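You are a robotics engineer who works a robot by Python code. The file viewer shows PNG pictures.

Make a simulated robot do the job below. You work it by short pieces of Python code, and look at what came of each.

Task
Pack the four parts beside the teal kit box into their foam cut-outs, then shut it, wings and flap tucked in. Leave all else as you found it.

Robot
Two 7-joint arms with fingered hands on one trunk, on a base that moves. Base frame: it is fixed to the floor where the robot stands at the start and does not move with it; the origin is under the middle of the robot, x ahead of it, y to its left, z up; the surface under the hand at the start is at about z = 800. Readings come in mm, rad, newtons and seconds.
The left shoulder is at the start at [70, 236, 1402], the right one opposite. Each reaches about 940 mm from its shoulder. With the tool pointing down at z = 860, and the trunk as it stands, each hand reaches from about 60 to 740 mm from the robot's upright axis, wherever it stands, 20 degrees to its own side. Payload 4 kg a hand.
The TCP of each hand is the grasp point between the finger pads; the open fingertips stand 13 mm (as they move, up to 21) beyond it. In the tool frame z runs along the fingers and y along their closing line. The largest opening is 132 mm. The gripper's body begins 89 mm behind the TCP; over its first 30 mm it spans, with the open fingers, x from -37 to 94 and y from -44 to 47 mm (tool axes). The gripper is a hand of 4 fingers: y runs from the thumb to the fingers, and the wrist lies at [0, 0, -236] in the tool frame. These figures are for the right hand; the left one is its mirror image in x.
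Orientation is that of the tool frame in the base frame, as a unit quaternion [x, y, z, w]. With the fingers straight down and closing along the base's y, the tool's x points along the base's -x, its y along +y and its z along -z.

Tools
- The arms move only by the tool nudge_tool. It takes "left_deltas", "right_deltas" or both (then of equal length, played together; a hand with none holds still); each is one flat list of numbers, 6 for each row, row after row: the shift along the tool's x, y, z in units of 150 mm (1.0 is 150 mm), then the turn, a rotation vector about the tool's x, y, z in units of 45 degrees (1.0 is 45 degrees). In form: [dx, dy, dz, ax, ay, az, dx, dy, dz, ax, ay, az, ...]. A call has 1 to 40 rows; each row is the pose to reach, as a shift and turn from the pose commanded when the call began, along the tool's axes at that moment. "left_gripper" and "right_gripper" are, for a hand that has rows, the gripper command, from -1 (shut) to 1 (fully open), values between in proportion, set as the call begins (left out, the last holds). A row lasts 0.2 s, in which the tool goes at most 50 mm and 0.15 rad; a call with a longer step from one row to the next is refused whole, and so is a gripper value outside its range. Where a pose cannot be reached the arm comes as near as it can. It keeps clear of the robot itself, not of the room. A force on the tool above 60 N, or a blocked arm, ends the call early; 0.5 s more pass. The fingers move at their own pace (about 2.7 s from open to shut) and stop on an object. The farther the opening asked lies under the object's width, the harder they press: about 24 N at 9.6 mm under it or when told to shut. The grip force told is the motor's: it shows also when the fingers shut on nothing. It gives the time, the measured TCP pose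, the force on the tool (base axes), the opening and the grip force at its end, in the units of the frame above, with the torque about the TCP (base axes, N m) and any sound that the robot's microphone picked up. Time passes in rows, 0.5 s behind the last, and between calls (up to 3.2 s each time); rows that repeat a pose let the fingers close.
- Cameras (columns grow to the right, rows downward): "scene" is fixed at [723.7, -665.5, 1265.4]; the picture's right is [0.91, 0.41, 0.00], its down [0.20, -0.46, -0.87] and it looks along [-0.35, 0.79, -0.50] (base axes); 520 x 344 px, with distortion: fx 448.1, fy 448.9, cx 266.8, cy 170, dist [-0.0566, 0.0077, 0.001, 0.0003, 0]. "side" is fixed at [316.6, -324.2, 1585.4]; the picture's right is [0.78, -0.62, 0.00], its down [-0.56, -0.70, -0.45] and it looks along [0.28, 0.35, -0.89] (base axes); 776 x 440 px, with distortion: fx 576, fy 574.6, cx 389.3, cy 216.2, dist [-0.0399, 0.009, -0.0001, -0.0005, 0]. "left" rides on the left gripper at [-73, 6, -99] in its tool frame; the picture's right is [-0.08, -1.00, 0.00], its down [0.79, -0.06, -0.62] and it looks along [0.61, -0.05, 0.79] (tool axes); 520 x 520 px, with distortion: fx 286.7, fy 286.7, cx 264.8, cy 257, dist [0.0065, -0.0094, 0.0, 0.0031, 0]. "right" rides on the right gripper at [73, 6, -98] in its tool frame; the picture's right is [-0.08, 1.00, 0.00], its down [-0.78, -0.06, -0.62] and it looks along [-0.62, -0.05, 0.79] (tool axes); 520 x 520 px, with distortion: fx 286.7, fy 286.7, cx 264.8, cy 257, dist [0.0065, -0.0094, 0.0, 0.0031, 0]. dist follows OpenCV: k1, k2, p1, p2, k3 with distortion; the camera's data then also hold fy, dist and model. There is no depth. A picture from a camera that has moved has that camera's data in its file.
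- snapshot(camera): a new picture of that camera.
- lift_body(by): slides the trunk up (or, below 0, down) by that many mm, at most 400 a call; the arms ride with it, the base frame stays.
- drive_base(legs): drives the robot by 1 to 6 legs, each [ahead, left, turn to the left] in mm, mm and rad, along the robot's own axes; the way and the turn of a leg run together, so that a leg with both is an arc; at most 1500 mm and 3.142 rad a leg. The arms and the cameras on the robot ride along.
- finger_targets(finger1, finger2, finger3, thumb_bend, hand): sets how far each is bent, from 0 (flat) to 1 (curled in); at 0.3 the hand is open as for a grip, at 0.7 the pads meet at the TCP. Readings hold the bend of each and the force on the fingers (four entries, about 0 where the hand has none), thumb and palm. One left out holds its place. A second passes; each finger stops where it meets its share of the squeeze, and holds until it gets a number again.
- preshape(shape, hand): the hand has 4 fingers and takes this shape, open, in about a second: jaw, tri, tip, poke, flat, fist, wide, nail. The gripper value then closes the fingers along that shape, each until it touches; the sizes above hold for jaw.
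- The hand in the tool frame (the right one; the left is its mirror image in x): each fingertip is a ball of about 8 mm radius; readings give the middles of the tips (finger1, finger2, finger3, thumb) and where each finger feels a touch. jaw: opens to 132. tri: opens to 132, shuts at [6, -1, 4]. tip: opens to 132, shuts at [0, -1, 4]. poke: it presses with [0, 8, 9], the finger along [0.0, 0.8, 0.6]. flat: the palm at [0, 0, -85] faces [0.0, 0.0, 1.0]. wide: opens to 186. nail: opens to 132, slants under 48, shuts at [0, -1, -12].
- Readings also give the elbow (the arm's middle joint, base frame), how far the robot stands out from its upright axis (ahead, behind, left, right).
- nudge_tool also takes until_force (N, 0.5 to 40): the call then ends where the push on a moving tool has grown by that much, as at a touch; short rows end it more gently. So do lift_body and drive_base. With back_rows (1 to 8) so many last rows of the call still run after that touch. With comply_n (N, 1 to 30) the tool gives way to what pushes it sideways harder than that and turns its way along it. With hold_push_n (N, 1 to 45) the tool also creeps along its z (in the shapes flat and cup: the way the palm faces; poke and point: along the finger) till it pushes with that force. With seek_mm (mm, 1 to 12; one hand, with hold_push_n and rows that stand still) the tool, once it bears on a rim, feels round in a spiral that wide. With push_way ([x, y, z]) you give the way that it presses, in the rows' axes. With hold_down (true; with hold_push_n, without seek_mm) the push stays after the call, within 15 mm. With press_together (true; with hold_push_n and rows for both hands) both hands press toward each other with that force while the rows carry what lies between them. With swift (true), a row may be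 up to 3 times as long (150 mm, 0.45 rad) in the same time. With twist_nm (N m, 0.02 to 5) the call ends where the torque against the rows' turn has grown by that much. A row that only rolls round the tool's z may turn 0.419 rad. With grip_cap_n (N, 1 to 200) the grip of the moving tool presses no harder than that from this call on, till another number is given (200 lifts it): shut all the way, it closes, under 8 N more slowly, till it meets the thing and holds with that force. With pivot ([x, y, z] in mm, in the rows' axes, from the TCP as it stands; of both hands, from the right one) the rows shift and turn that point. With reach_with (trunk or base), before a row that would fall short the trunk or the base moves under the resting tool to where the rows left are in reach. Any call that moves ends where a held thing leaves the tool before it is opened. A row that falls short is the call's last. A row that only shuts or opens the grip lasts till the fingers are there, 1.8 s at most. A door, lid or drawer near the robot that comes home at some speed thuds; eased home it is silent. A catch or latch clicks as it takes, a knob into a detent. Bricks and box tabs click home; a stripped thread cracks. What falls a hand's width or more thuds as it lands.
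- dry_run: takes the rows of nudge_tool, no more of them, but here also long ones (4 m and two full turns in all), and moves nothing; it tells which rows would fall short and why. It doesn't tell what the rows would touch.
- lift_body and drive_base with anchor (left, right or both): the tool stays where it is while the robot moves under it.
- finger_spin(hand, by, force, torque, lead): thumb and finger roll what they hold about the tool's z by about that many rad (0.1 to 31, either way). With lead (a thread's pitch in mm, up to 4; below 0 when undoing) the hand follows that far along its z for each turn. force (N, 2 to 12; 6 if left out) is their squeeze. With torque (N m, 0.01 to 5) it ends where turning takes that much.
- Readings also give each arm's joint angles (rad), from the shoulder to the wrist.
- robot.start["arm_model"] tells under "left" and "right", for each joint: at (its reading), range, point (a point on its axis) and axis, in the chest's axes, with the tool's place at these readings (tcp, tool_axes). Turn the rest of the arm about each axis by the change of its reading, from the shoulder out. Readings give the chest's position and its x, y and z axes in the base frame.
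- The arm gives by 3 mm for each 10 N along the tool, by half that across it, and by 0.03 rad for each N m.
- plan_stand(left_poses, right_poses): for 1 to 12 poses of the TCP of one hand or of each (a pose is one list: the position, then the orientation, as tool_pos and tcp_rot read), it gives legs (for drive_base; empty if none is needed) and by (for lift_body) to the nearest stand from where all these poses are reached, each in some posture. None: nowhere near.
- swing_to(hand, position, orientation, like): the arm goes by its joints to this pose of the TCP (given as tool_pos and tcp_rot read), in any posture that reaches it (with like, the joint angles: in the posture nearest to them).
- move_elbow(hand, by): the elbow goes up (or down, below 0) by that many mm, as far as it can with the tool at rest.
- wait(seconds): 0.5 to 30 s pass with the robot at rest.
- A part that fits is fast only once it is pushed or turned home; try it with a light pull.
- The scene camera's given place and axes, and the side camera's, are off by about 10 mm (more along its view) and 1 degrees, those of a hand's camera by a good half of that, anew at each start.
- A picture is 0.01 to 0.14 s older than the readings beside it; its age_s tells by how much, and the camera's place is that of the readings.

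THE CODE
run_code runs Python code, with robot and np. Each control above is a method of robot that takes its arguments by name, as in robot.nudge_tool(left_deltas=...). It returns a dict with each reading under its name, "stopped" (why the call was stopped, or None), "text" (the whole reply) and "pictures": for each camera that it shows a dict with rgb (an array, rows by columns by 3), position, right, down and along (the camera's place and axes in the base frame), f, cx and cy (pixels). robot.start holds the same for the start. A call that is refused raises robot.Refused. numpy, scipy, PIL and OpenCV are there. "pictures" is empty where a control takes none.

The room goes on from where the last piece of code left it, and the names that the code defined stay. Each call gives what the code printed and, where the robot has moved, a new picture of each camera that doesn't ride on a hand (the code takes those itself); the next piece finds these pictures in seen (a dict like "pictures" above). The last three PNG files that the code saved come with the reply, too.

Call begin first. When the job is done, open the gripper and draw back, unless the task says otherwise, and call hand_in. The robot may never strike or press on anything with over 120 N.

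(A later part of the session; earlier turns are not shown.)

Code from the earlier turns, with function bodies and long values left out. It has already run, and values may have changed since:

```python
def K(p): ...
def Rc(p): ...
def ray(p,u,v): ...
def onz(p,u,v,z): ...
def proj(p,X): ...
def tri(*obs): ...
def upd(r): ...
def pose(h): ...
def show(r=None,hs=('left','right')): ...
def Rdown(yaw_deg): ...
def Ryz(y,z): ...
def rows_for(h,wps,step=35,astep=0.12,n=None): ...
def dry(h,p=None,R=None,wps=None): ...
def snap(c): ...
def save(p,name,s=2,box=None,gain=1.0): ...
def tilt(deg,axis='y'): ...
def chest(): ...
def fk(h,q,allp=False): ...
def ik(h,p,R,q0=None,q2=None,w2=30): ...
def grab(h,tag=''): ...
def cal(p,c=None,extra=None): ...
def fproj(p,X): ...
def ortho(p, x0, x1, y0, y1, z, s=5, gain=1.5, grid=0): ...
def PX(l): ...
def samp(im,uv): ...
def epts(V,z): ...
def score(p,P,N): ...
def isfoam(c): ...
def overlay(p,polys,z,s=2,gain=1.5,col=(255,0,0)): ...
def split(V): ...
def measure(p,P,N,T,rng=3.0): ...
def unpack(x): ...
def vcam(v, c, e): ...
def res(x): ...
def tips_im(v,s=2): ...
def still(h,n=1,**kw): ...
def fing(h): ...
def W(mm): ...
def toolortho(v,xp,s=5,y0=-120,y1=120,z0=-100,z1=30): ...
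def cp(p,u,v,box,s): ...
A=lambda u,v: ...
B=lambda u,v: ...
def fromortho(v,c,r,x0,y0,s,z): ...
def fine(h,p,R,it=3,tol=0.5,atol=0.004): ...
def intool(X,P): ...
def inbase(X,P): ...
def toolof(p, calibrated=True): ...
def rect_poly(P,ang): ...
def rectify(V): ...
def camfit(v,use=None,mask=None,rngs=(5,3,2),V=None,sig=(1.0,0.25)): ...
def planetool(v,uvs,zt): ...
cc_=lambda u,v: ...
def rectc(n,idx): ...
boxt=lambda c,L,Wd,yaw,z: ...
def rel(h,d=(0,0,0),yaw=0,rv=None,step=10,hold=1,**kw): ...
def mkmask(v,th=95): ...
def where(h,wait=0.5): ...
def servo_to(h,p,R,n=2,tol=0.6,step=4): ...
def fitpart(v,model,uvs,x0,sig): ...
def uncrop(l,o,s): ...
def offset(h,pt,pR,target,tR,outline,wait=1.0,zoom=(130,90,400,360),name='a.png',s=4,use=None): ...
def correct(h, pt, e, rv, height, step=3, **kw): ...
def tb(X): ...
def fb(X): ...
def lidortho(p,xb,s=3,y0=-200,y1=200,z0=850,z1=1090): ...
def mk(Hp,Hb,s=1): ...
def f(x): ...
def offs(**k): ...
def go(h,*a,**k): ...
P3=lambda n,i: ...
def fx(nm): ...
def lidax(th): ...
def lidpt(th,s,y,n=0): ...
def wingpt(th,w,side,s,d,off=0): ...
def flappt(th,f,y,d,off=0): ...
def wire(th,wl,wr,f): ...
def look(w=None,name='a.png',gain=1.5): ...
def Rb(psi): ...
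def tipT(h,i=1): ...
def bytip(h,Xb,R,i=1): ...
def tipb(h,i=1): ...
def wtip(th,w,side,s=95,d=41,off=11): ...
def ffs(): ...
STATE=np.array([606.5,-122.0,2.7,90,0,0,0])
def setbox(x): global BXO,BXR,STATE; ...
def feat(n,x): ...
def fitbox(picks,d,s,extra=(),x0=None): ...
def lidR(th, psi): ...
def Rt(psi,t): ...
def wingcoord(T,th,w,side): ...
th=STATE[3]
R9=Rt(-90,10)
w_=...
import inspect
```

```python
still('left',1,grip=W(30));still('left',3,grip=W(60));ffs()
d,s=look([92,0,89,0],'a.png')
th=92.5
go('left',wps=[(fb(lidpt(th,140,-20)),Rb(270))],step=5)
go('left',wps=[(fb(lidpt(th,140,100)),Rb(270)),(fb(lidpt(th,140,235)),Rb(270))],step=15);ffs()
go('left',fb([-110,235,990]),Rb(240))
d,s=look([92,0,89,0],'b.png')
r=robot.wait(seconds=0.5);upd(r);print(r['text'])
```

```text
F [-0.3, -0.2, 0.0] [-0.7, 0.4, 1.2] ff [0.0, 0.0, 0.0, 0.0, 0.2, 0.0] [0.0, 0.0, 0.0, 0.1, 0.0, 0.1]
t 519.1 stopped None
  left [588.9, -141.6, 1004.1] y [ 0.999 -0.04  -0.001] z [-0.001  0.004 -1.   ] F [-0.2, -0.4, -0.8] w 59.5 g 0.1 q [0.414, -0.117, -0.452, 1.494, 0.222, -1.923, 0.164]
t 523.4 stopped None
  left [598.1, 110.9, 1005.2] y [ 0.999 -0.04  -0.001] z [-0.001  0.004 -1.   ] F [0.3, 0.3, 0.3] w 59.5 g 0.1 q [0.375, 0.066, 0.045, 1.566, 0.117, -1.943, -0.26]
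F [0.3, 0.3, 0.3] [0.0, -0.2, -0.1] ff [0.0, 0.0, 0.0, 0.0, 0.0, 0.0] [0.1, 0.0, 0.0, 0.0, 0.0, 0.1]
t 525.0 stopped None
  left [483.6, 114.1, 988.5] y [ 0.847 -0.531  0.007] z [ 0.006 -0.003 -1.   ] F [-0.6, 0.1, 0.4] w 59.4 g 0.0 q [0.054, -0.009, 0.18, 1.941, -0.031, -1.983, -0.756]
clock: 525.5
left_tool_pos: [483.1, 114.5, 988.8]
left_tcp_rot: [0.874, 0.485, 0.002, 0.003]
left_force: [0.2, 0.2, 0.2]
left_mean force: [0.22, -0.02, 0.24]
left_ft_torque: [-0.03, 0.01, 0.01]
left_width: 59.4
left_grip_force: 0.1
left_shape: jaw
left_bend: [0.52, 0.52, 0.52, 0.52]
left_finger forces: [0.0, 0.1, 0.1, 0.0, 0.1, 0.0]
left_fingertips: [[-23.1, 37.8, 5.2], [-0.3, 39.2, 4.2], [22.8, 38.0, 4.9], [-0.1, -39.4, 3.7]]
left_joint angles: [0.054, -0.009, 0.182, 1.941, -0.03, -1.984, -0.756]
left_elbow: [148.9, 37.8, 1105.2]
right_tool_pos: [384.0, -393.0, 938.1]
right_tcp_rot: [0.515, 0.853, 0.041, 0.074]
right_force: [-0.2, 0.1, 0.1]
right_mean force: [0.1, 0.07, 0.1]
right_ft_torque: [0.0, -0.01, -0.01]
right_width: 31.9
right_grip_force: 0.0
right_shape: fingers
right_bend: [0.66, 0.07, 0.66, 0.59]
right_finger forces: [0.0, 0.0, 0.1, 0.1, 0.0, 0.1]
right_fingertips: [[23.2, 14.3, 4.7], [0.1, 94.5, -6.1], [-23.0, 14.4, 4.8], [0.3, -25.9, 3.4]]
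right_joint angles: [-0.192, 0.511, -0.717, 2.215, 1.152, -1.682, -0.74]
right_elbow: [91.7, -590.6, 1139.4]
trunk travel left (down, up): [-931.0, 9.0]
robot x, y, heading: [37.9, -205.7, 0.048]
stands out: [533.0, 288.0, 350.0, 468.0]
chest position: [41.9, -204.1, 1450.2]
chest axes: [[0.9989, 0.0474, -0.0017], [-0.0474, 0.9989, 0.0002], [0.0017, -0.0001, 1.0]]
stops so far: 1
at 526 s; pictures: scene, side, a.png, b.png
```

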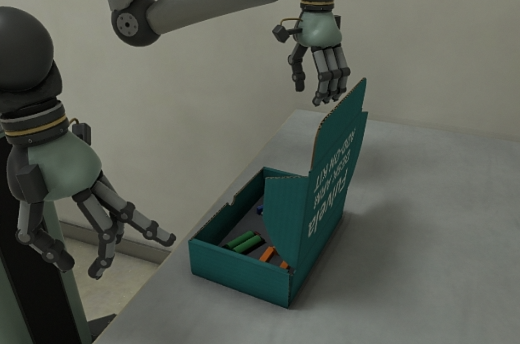

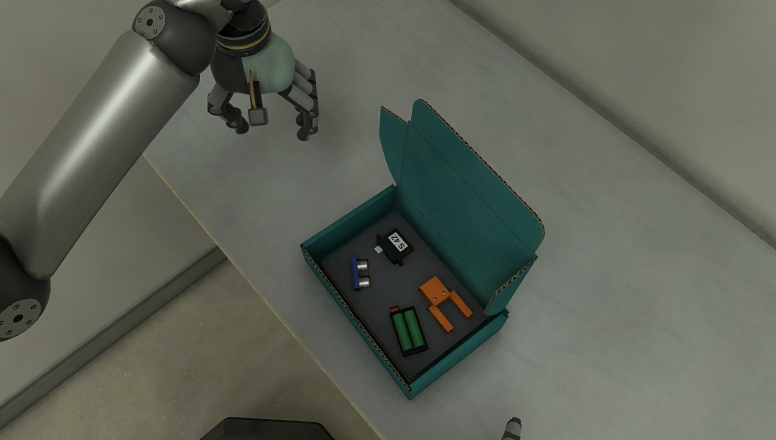

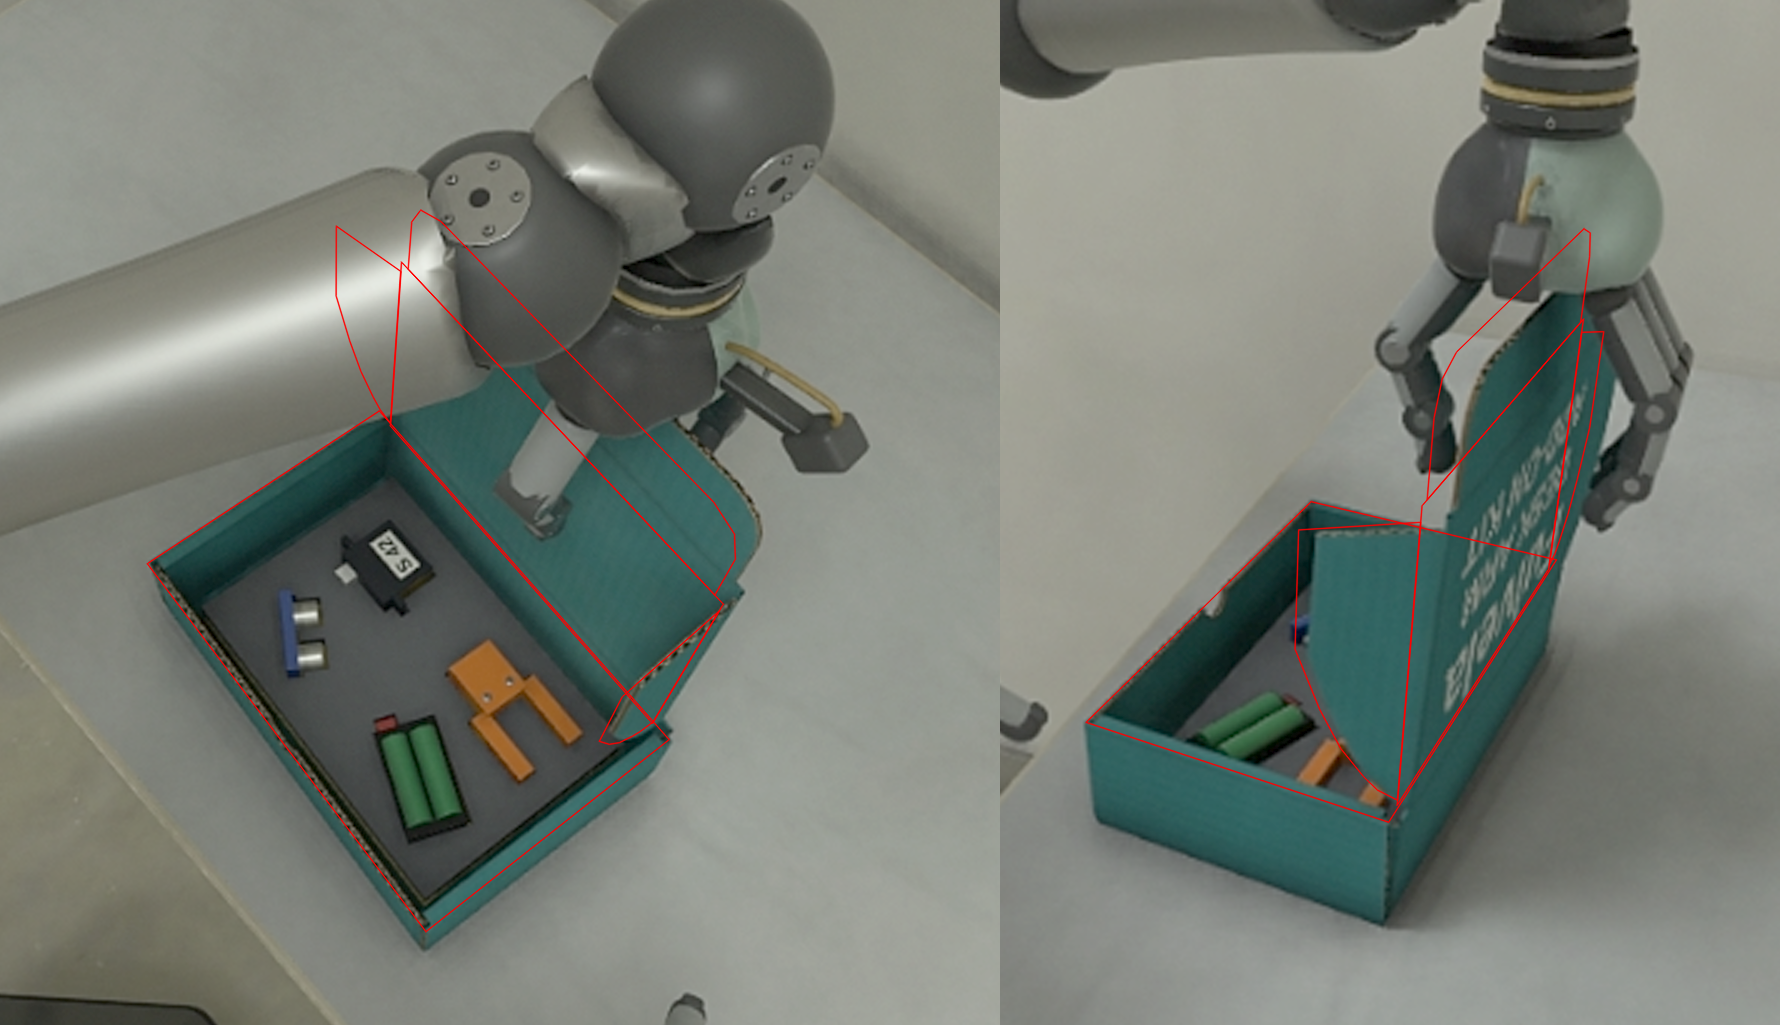

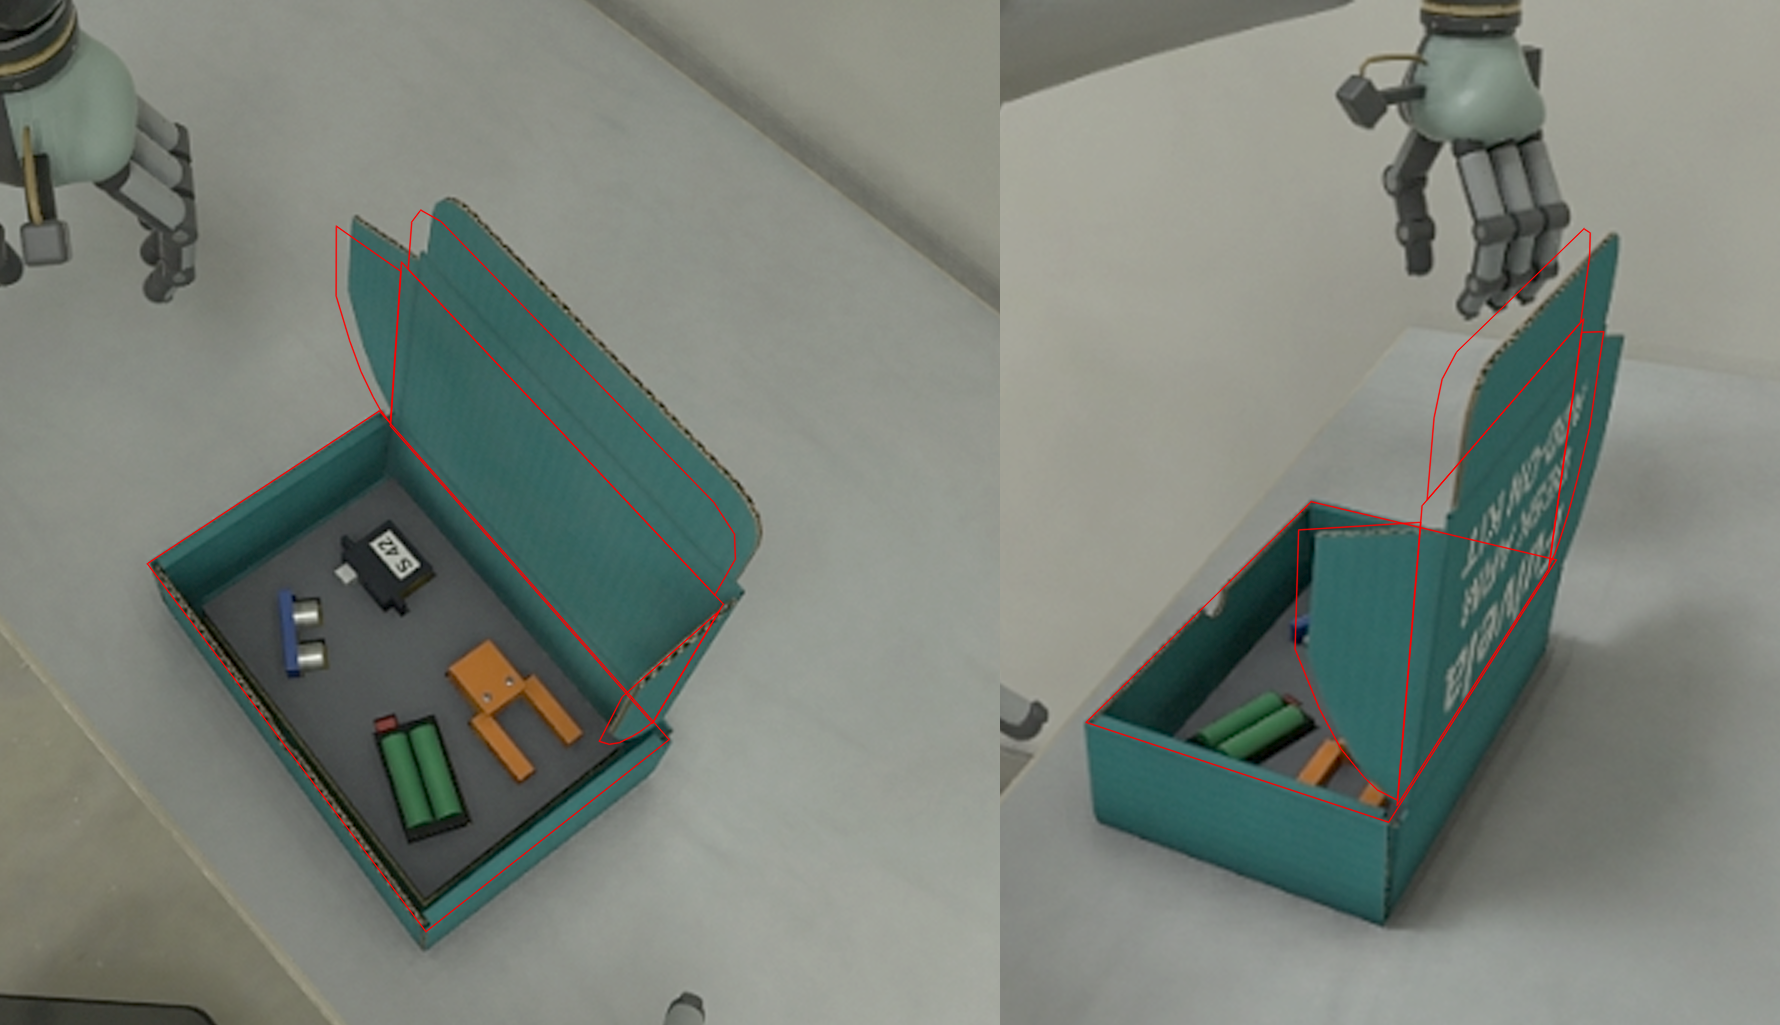

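```python
fitbox([('FL',150,564),('FR',426,930),('FRb',426,948),('BR',670,739),('LCr',743,592),('WLt',356,216),('WLs',349,290),('WRt',634,688),('WRs',611,735),('BRb',1385,924),('BLb',1547,648),('FRb',1096,820),('FR',1087,721),('FL',1312,502),('LCr',1447,532),('WLt',1623,337),('WRt',1316,535),('WRs',1309,642)],d,s,x0=[585,-123,-2,96,0,89,0])
go('right',[370,-400,985],Rb(-45))
upd(robot.preshape(shape='jaw',hand='right'));still('right',1,grip=1,grip_cap_n=200)
still('left',1,grip=W(20),grip_cap_n=200)
r=upd(robot.drive_base(legs=[[5,160,-0.05]]));print(r['robot x, y, heading'],r['stopped'],r['stands out'])
upd(robot.finger_targets(finger1=.66,finger2=0,finger3=.66,thumb_bend=.6,hand='left'));upd(robot.wait(seconds=2))
show()
th=STATE[3]
w1=[(fb([-110,-200,1000]),Rb(-90)),(fb(lidpt(th,141,-200,20)),Rb(-90)),(fb(lidpt(th,141,-100,20)),Rb(-90)),(fb(lidpt(th,140,-50,20)),Rb(-90)),(fb(lidpt(th,138,30,0)),Rb(-90))]
print([w[0].round() for w in w1]);dry('right',wps=w1)
d,s=look(STATE[3:])
```

```text
box x,y,yaw,lid,wl,wr,flap [ 585.3 -124.    -2.3   95.6   -2.8   88.2    0. ] res [0.6 0.5 1.6 0.2 0.6 0.1 0.3 2.7 0.3 0.7 0.5 0.4 0.6 0.1 6.2 0.3 1.7 1.9]
t 526.7 stopped None
  right [369.6, -401.2, 985.7] y [0.733 0.68  0.001] z [ 0.002 -0.001 -1.   ] F [-0.8, -0.2, 0.1] w 31.9 g 0.0 q [-0.147, 0.545, -0.611, 2.306, 0.913, -2.007, -0.833]
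[38.5, -40.8, 0.004] None [525.0, 288.0, 346.0, 480.0]
t 536.3 stopped None
  left [499.4, 258.3, 987.5] y [ 0.823 -0.567  0.01 ] z [ 0.009 -0.004 -1.   ] F [0.5, 0.3, 0.1] w 31.3 g 0.0 q [0.056, -0.007, 0.185, 1.941, -0.03, -1.984, -0.759]
  right [360.9, -252.8, 986.2] y [0.764 0.645 0.003] z [ 0.004  0.    -1.   ] F [0.5, -0.6, 0.7] w 131.9 g 0.1 q [-0.147, 0.545, -0.611, 2.306, 0.915, -2.005, -0.833]
[array([ 467., -319., 1000.]), array([ 570., -324., 1006.]), array([ 574., -224., 1006.]), array([ 576., -174., 1005.]), array([ 599.,  -94., 1001.])]
right hand would fall short: row 3, 4, 5, 6 (row 3: joint 6 at its end (1 is at the shoulder); short by 22.0 mm and 0.122 rad; another posture of the arm reaches the last pose; with reach_with the robot looks for a place from which the rows are in reach)
right fingertips at the last pose, as now bent (base frame): [[674.0, -74.0, 995.0], [673.0, -97.0, 995.0], [672.0, -120.0, 995.0], [525.0, -90.0, 996.0]]
at 536 s; pictures: scene, side, a.png
```

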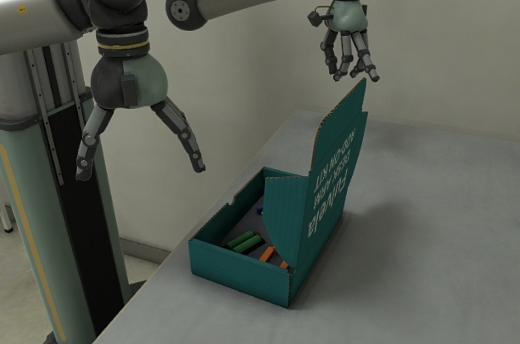

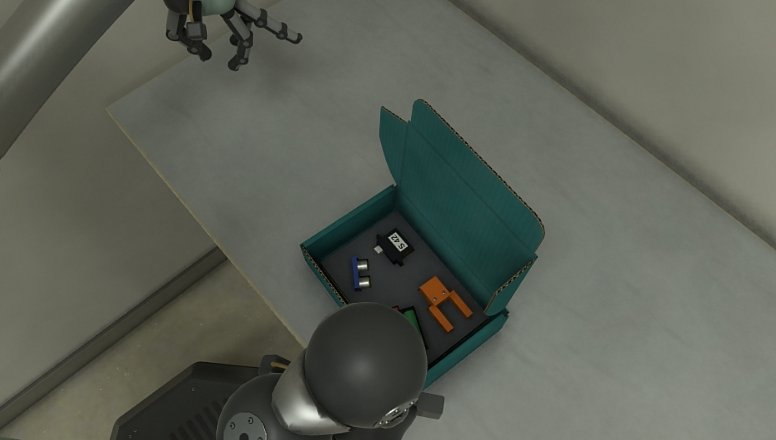

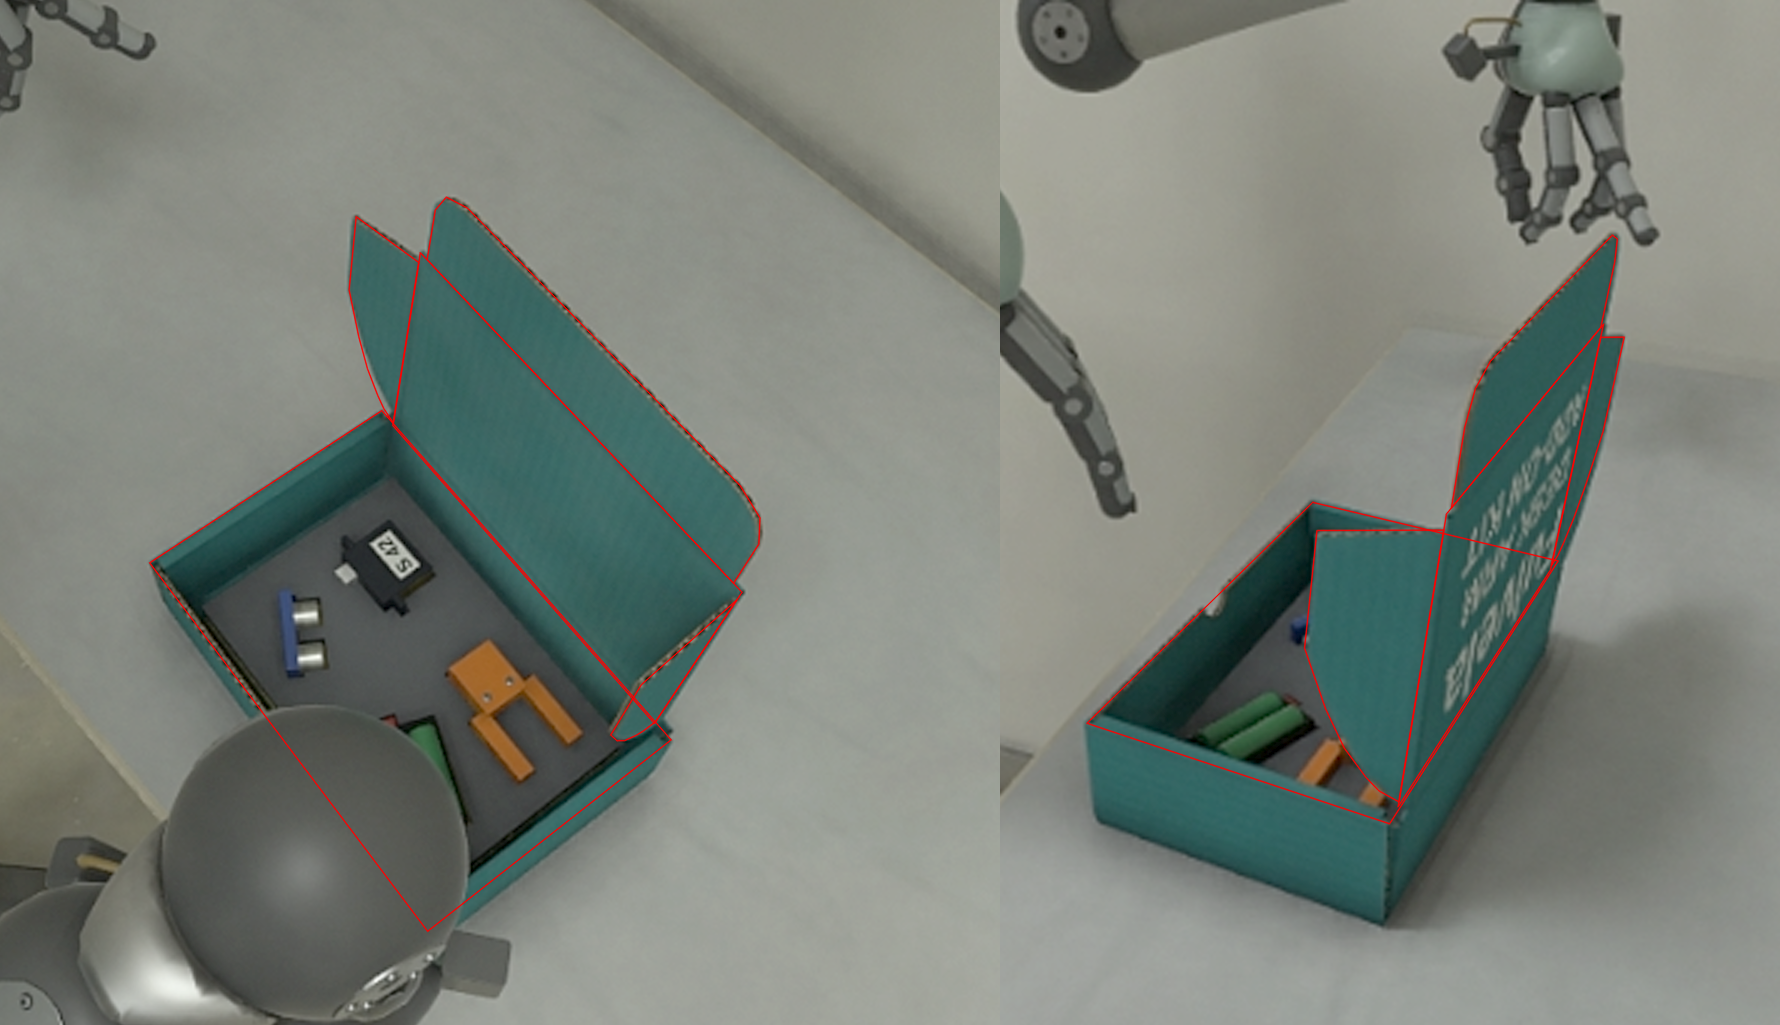

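```python
r=upd(robot.lift_body(by=9));print(r['trunk travel left (down, up)'])
for t in (0,4,8):
    R=Rt(-90,t)
    w1=[(fb([-110,-200,995]),Rt(-70,8)),(fb(lidpt(th,140,-200,20)),R),(fb(lidpt(th,140,-100,20)),R),(fb(lidpt(th,140,-50,20)),R),(fb(lidpt(th,138,30,0)),Rb(-90))]
    print(t);dry('right',wps=w1)
print([ (j['range']) for j in robot.start['arm_model']['right']['joints']] if 'joints' in robot.start['arm_model']['right'] else robot.start['arm_model']['right'])
```

```text
[-940.0, 0.0]
0
every row is in reach
right fingertips at the last pose, as now bent (base frame): [[675.0, -74.0, 998.0], [674.0, -97.0, 998.0], [673.0, -120.0, 998.0], [525.0, -91.0, 999.0]]
4
every row is in reach
right fingertips at the last pose, as now bent (base frame): [[675.0, -74.0, 998.0], [674.0, -97.0, 998.0], [673.0, -120.0, 998.0], [525.0, -91.0, 999.0]]
8
every row is in reach
right fingertips at the last pose, as now bent (base frame): [[675.0, -74.0, 998.0], [674.0, -97.0, 998.0], [673.0, -120.0, 998.0], [525.0, -91.0, 999.0]]
{'at': [0.13317, -0.01361, 0.21363, 1.87728, -0.09774, -2.00451, -1.6921], 'range': [[-1.15192, 2.96706], [-0.40143, 2.56563], [-2.56563, 2.56563], [0.03491, 2.51327], [-1.46608, 1.46608], [-2.00713, 2.00713], [-3.00197, 3.00197]], 'point': [[65.9, -161.3, 0.6], [65.9, -234.6, 0.6], [80.0, -233.2, -102.6], [143.4, -236.7, -339.4], [403.9, -296.0, -249.4], [474.5, -304.6, -216.0], [474.7, -304.7, -271.0]], 'axis': [[0.0, -1.0, 0.0007], [-0.9907, -0.0001, -0.1358], [0.1357, 0.0129, -0.9907], [-0.2082, -0.9772, -0.0413], [0.4216, -0.0516, -0.9053], [-0.1212, -0.9926, 0.0001], [0.0049, -0.0007, -1.0]], 'slides': [False, False, False, False, False, False, False], 'tcp': [475.6, -304.8, -452.4], 'tool_axes': [[-1.0, 0.0001, -0.0049], [0.0001, 1.0, -0.0007], [0.0049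, -0.0007, -1.0]]}
at 537 s; pictures: scene, side
```

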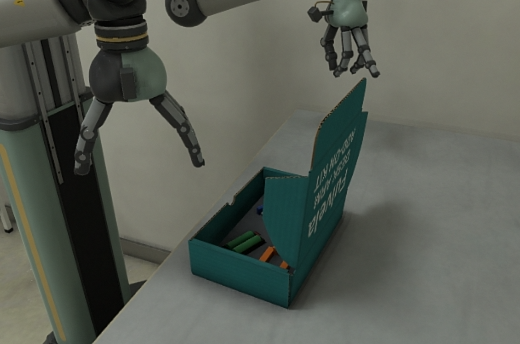

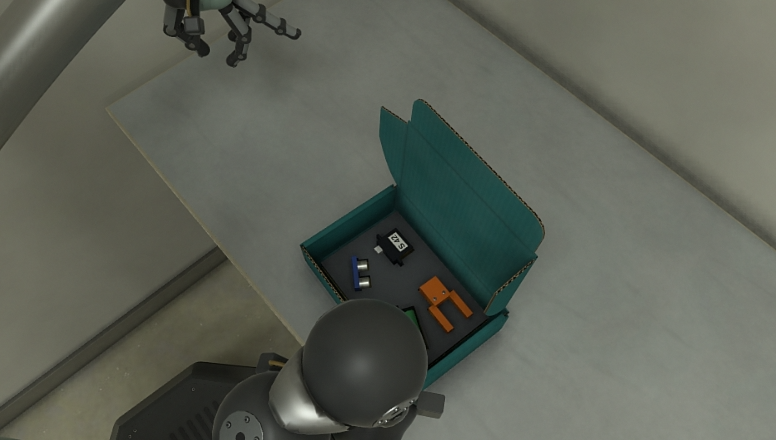

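```python
R=Rt(-90,3)
go('right',wps=[(fb([-110,-225,995]),Rt(-70,8)),(fb(lidpt(th,141,-235,4)),R)])
d,s=look(STATE[3:],'a.png')
go('right',fb(lidpt(th,141,-170,4)),R,step=10);ffs()
d,s=look(STATE[3:],'b.png')
```

```text
t 539.4 stopped None
  right [586.1, -361.7, 1006.1] y [ 0.998 -0.041  0.05 ] z [ 0.049 -0.002 -0.999] F [-0.1, -0.1, 0.9] w 131.9 g 0.2 q [0.34, 0.309, -0.26, 1.607, 0.984, -2.009, -0.721]
t 541.3 stopped None
  right [585.8, -290.2, 1005.9] y [ 0.998 -0.039  0.051] z [ 0.051 -0.004 -0.999] F [0.1, -0.6, 0.2] w 131.9 g 0.1 q [0.361, 0.269, -0.407, 1.635, 0.972, -2.007, -0.555]
F [0.3, 0.1, -0.8] [0.1, -0.6, 0.2] ff [0.0, 0.0, 0.0, 0.0, 0.1, 0.0] [0.0, 0.0, 0.1, 0.0, 0.0, 0.0]
at 541 s; pictures: scene, side, a.png, b.png
```

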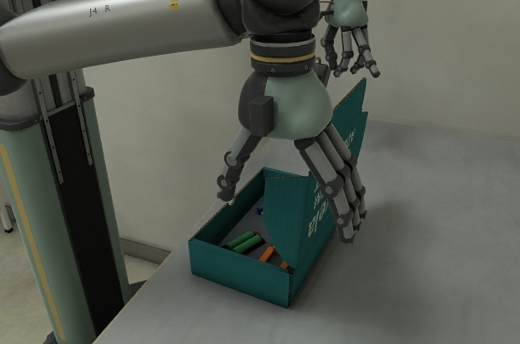

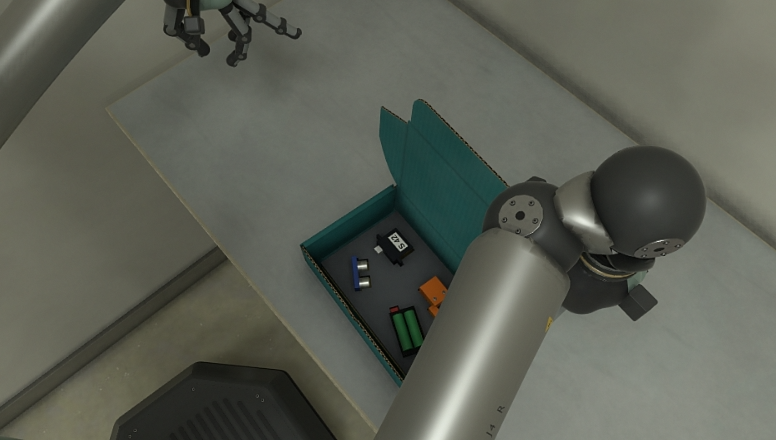

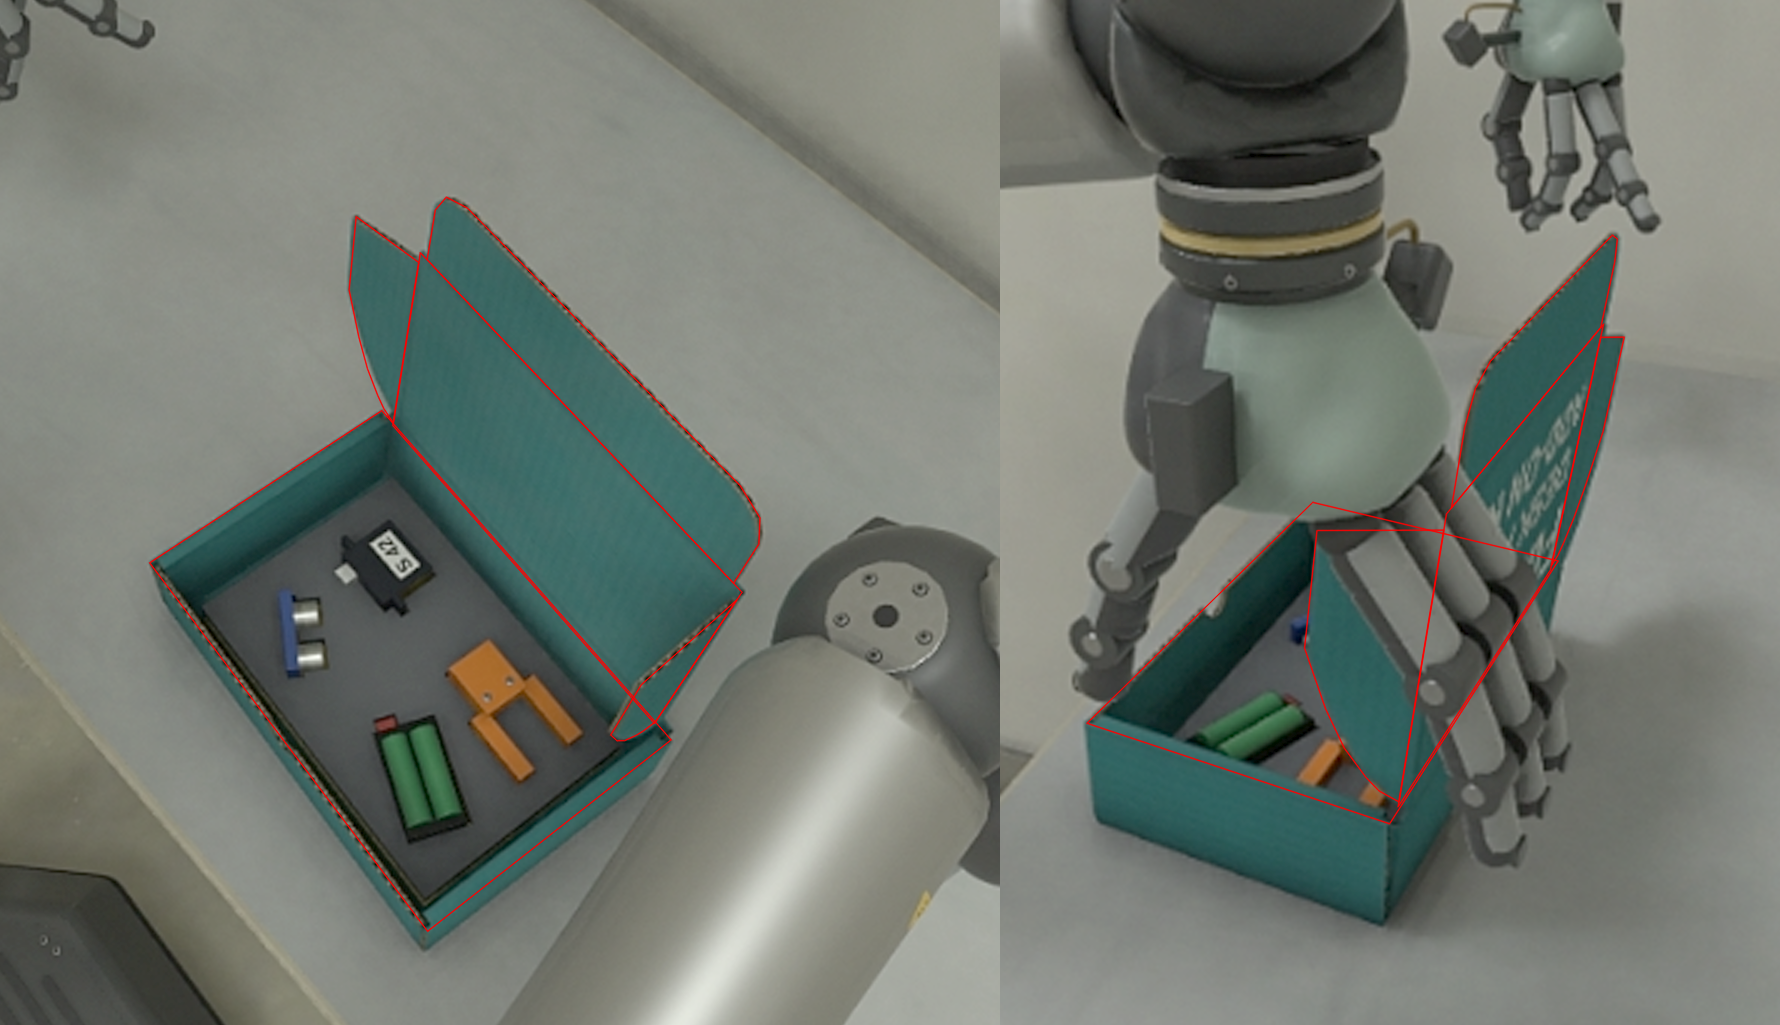

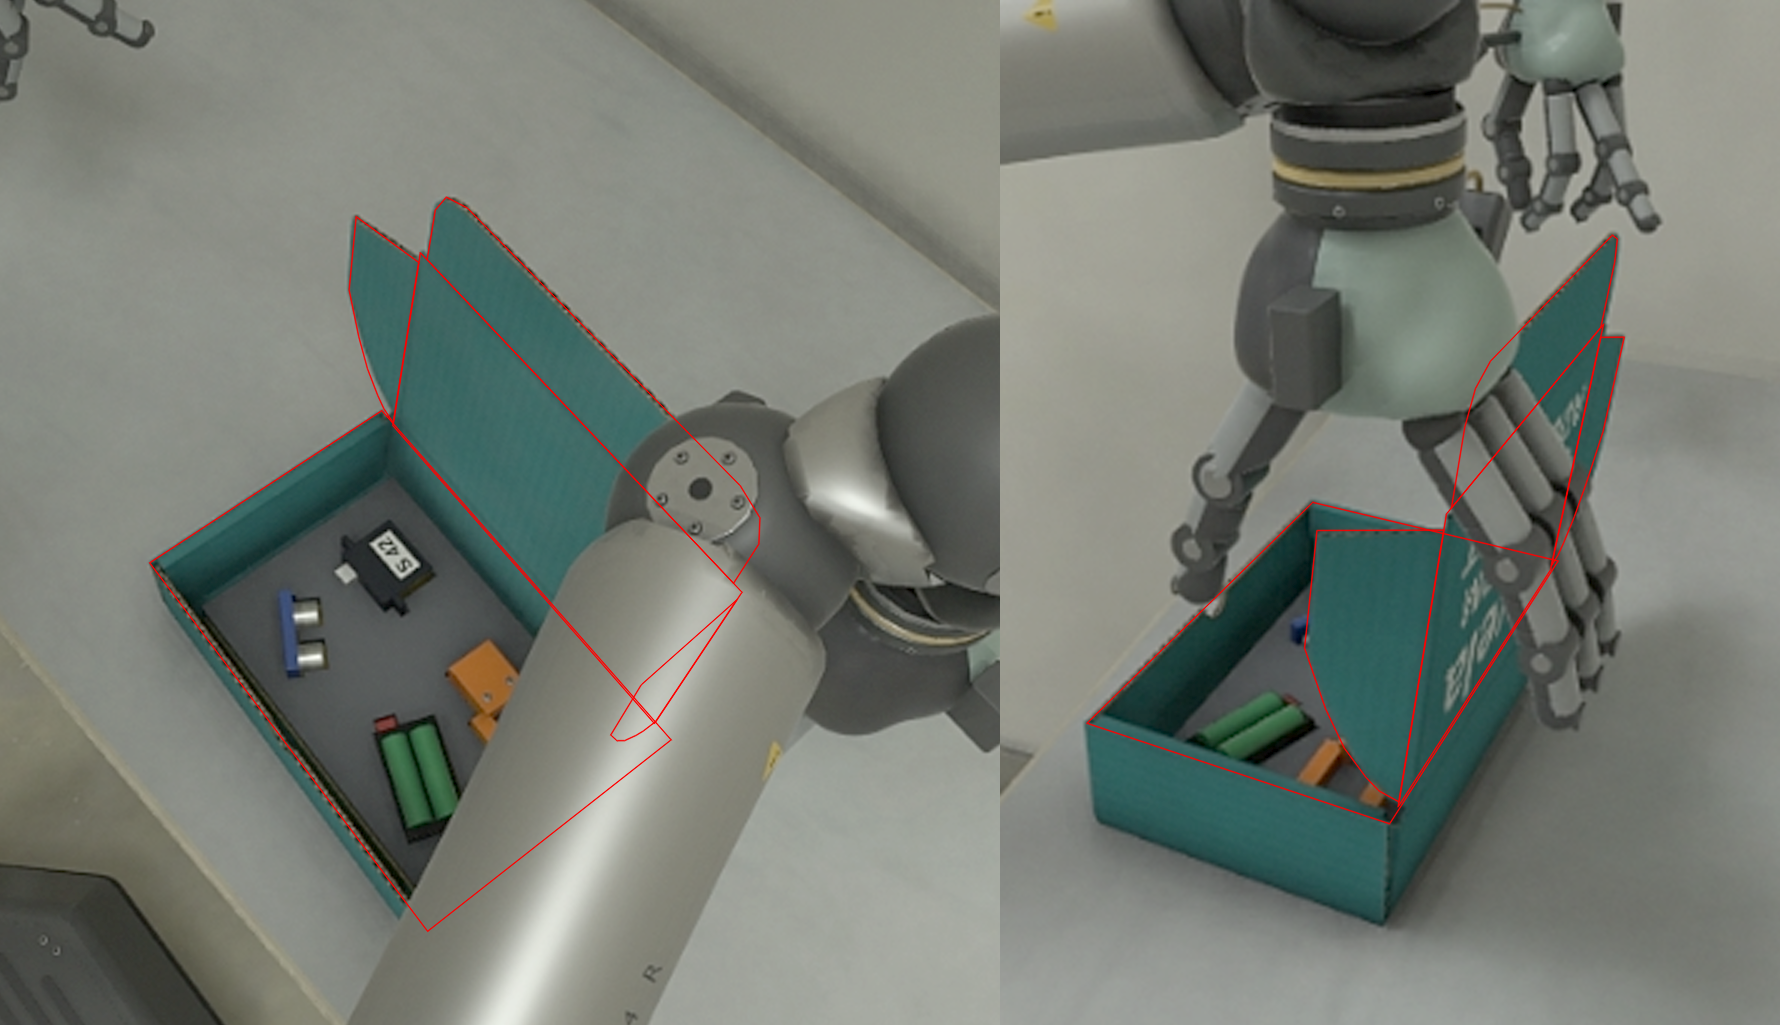

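```python
go('right',fb(lidpt(th,141,-160,-2)),R,step=8)
go('right',fb(lidpt(th,141,-110,-2)),R,step=6);ffs()
d,s=look(STATE[3:],'a.png')
go('right',fb(lidpt(th,140,-50,-2)),Rt(-90,2),step=8);ffs()
d,s=look(STATE[3:],'b.png')
for y in (30,50,65):
    dry('right',wps=[(fb(lidpt(th,138,y,0)),Rb(-90))])
```

```text
t 542.1 stopped None
  right [594.0, -286.1, 1003.9] y [ 0.998 -0.038  0.055] z [ 0.055  0.    -0.998] F [0.3, 0.2, 0.2] w 131.9 g 0.1 q [0.375, 0.244, -0.405, 1.606, 0.97, -1.988, -0.557]
t 544.2 stopped None
  right [597.5, -233.6, 1002.4] y [ 0.997 -0.05   0.055] z [ 0.055  0.    -0.998] F [-0.1, 0.3, 1.1] w 131.9 g 0.1 q [0.41, 0.195, -0.508, 1.587, 0.962, -1.979, -0.435]
F [0.5, 0.4, 0.0] [-0.1, 0.3, 1.1] ff [0.1, 0.0, 0.2, 0.1, 0.0, 0.0] [0.0, 0.0, 0.0, 0.0, 0.0, 0.1]
t 546.2 stopped None
  right [598.6, -173.7, 1003.8] y [ 0.999 -0.042  0.033] z [ 0.032 -0.002 -0.999] F [-0.6, 0.4, 0.1] w 131.9 g 0.0 q [0.469, 0.133, -0.63, 1.529, 0.974, -1.997, -0.34]
F [-0.4, 0.5, -0.9] [-0.6, 0.4, 0.1] ff [0.0, 0.0, 0.0, 0.0, 0.1, 0.0] [0.1, 0.0, 0.1, 0.0, 0.1, 0.1]
every row is in reach
right fingertips at the last pose, as now bent (base frame): [[671.0, -75.0, 996.0], [670.0, -98.0, 996.0], [670.0, -121.0, 996.0], [522.0, -93.0, 997.0]]
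every row is in reach
right fingertips at the last pose, as now bent (base frame): [[672.0, -55.0, 996.0], [671.0, -78.0, 996.0], [670.0, -101.0, 996.0], [522.0, -73.0, 997.0]]
every row is in reach
right fingertips at the last pose, as now bent (base frame): [[672.0, -40.0, 996.0], [672.0, -63.0, 996.0], [671.0, -86.0, 996.0], [523.0, -58.0, 997.0]]
at 546 s; pictures: scene, side, a.png, b.png
```

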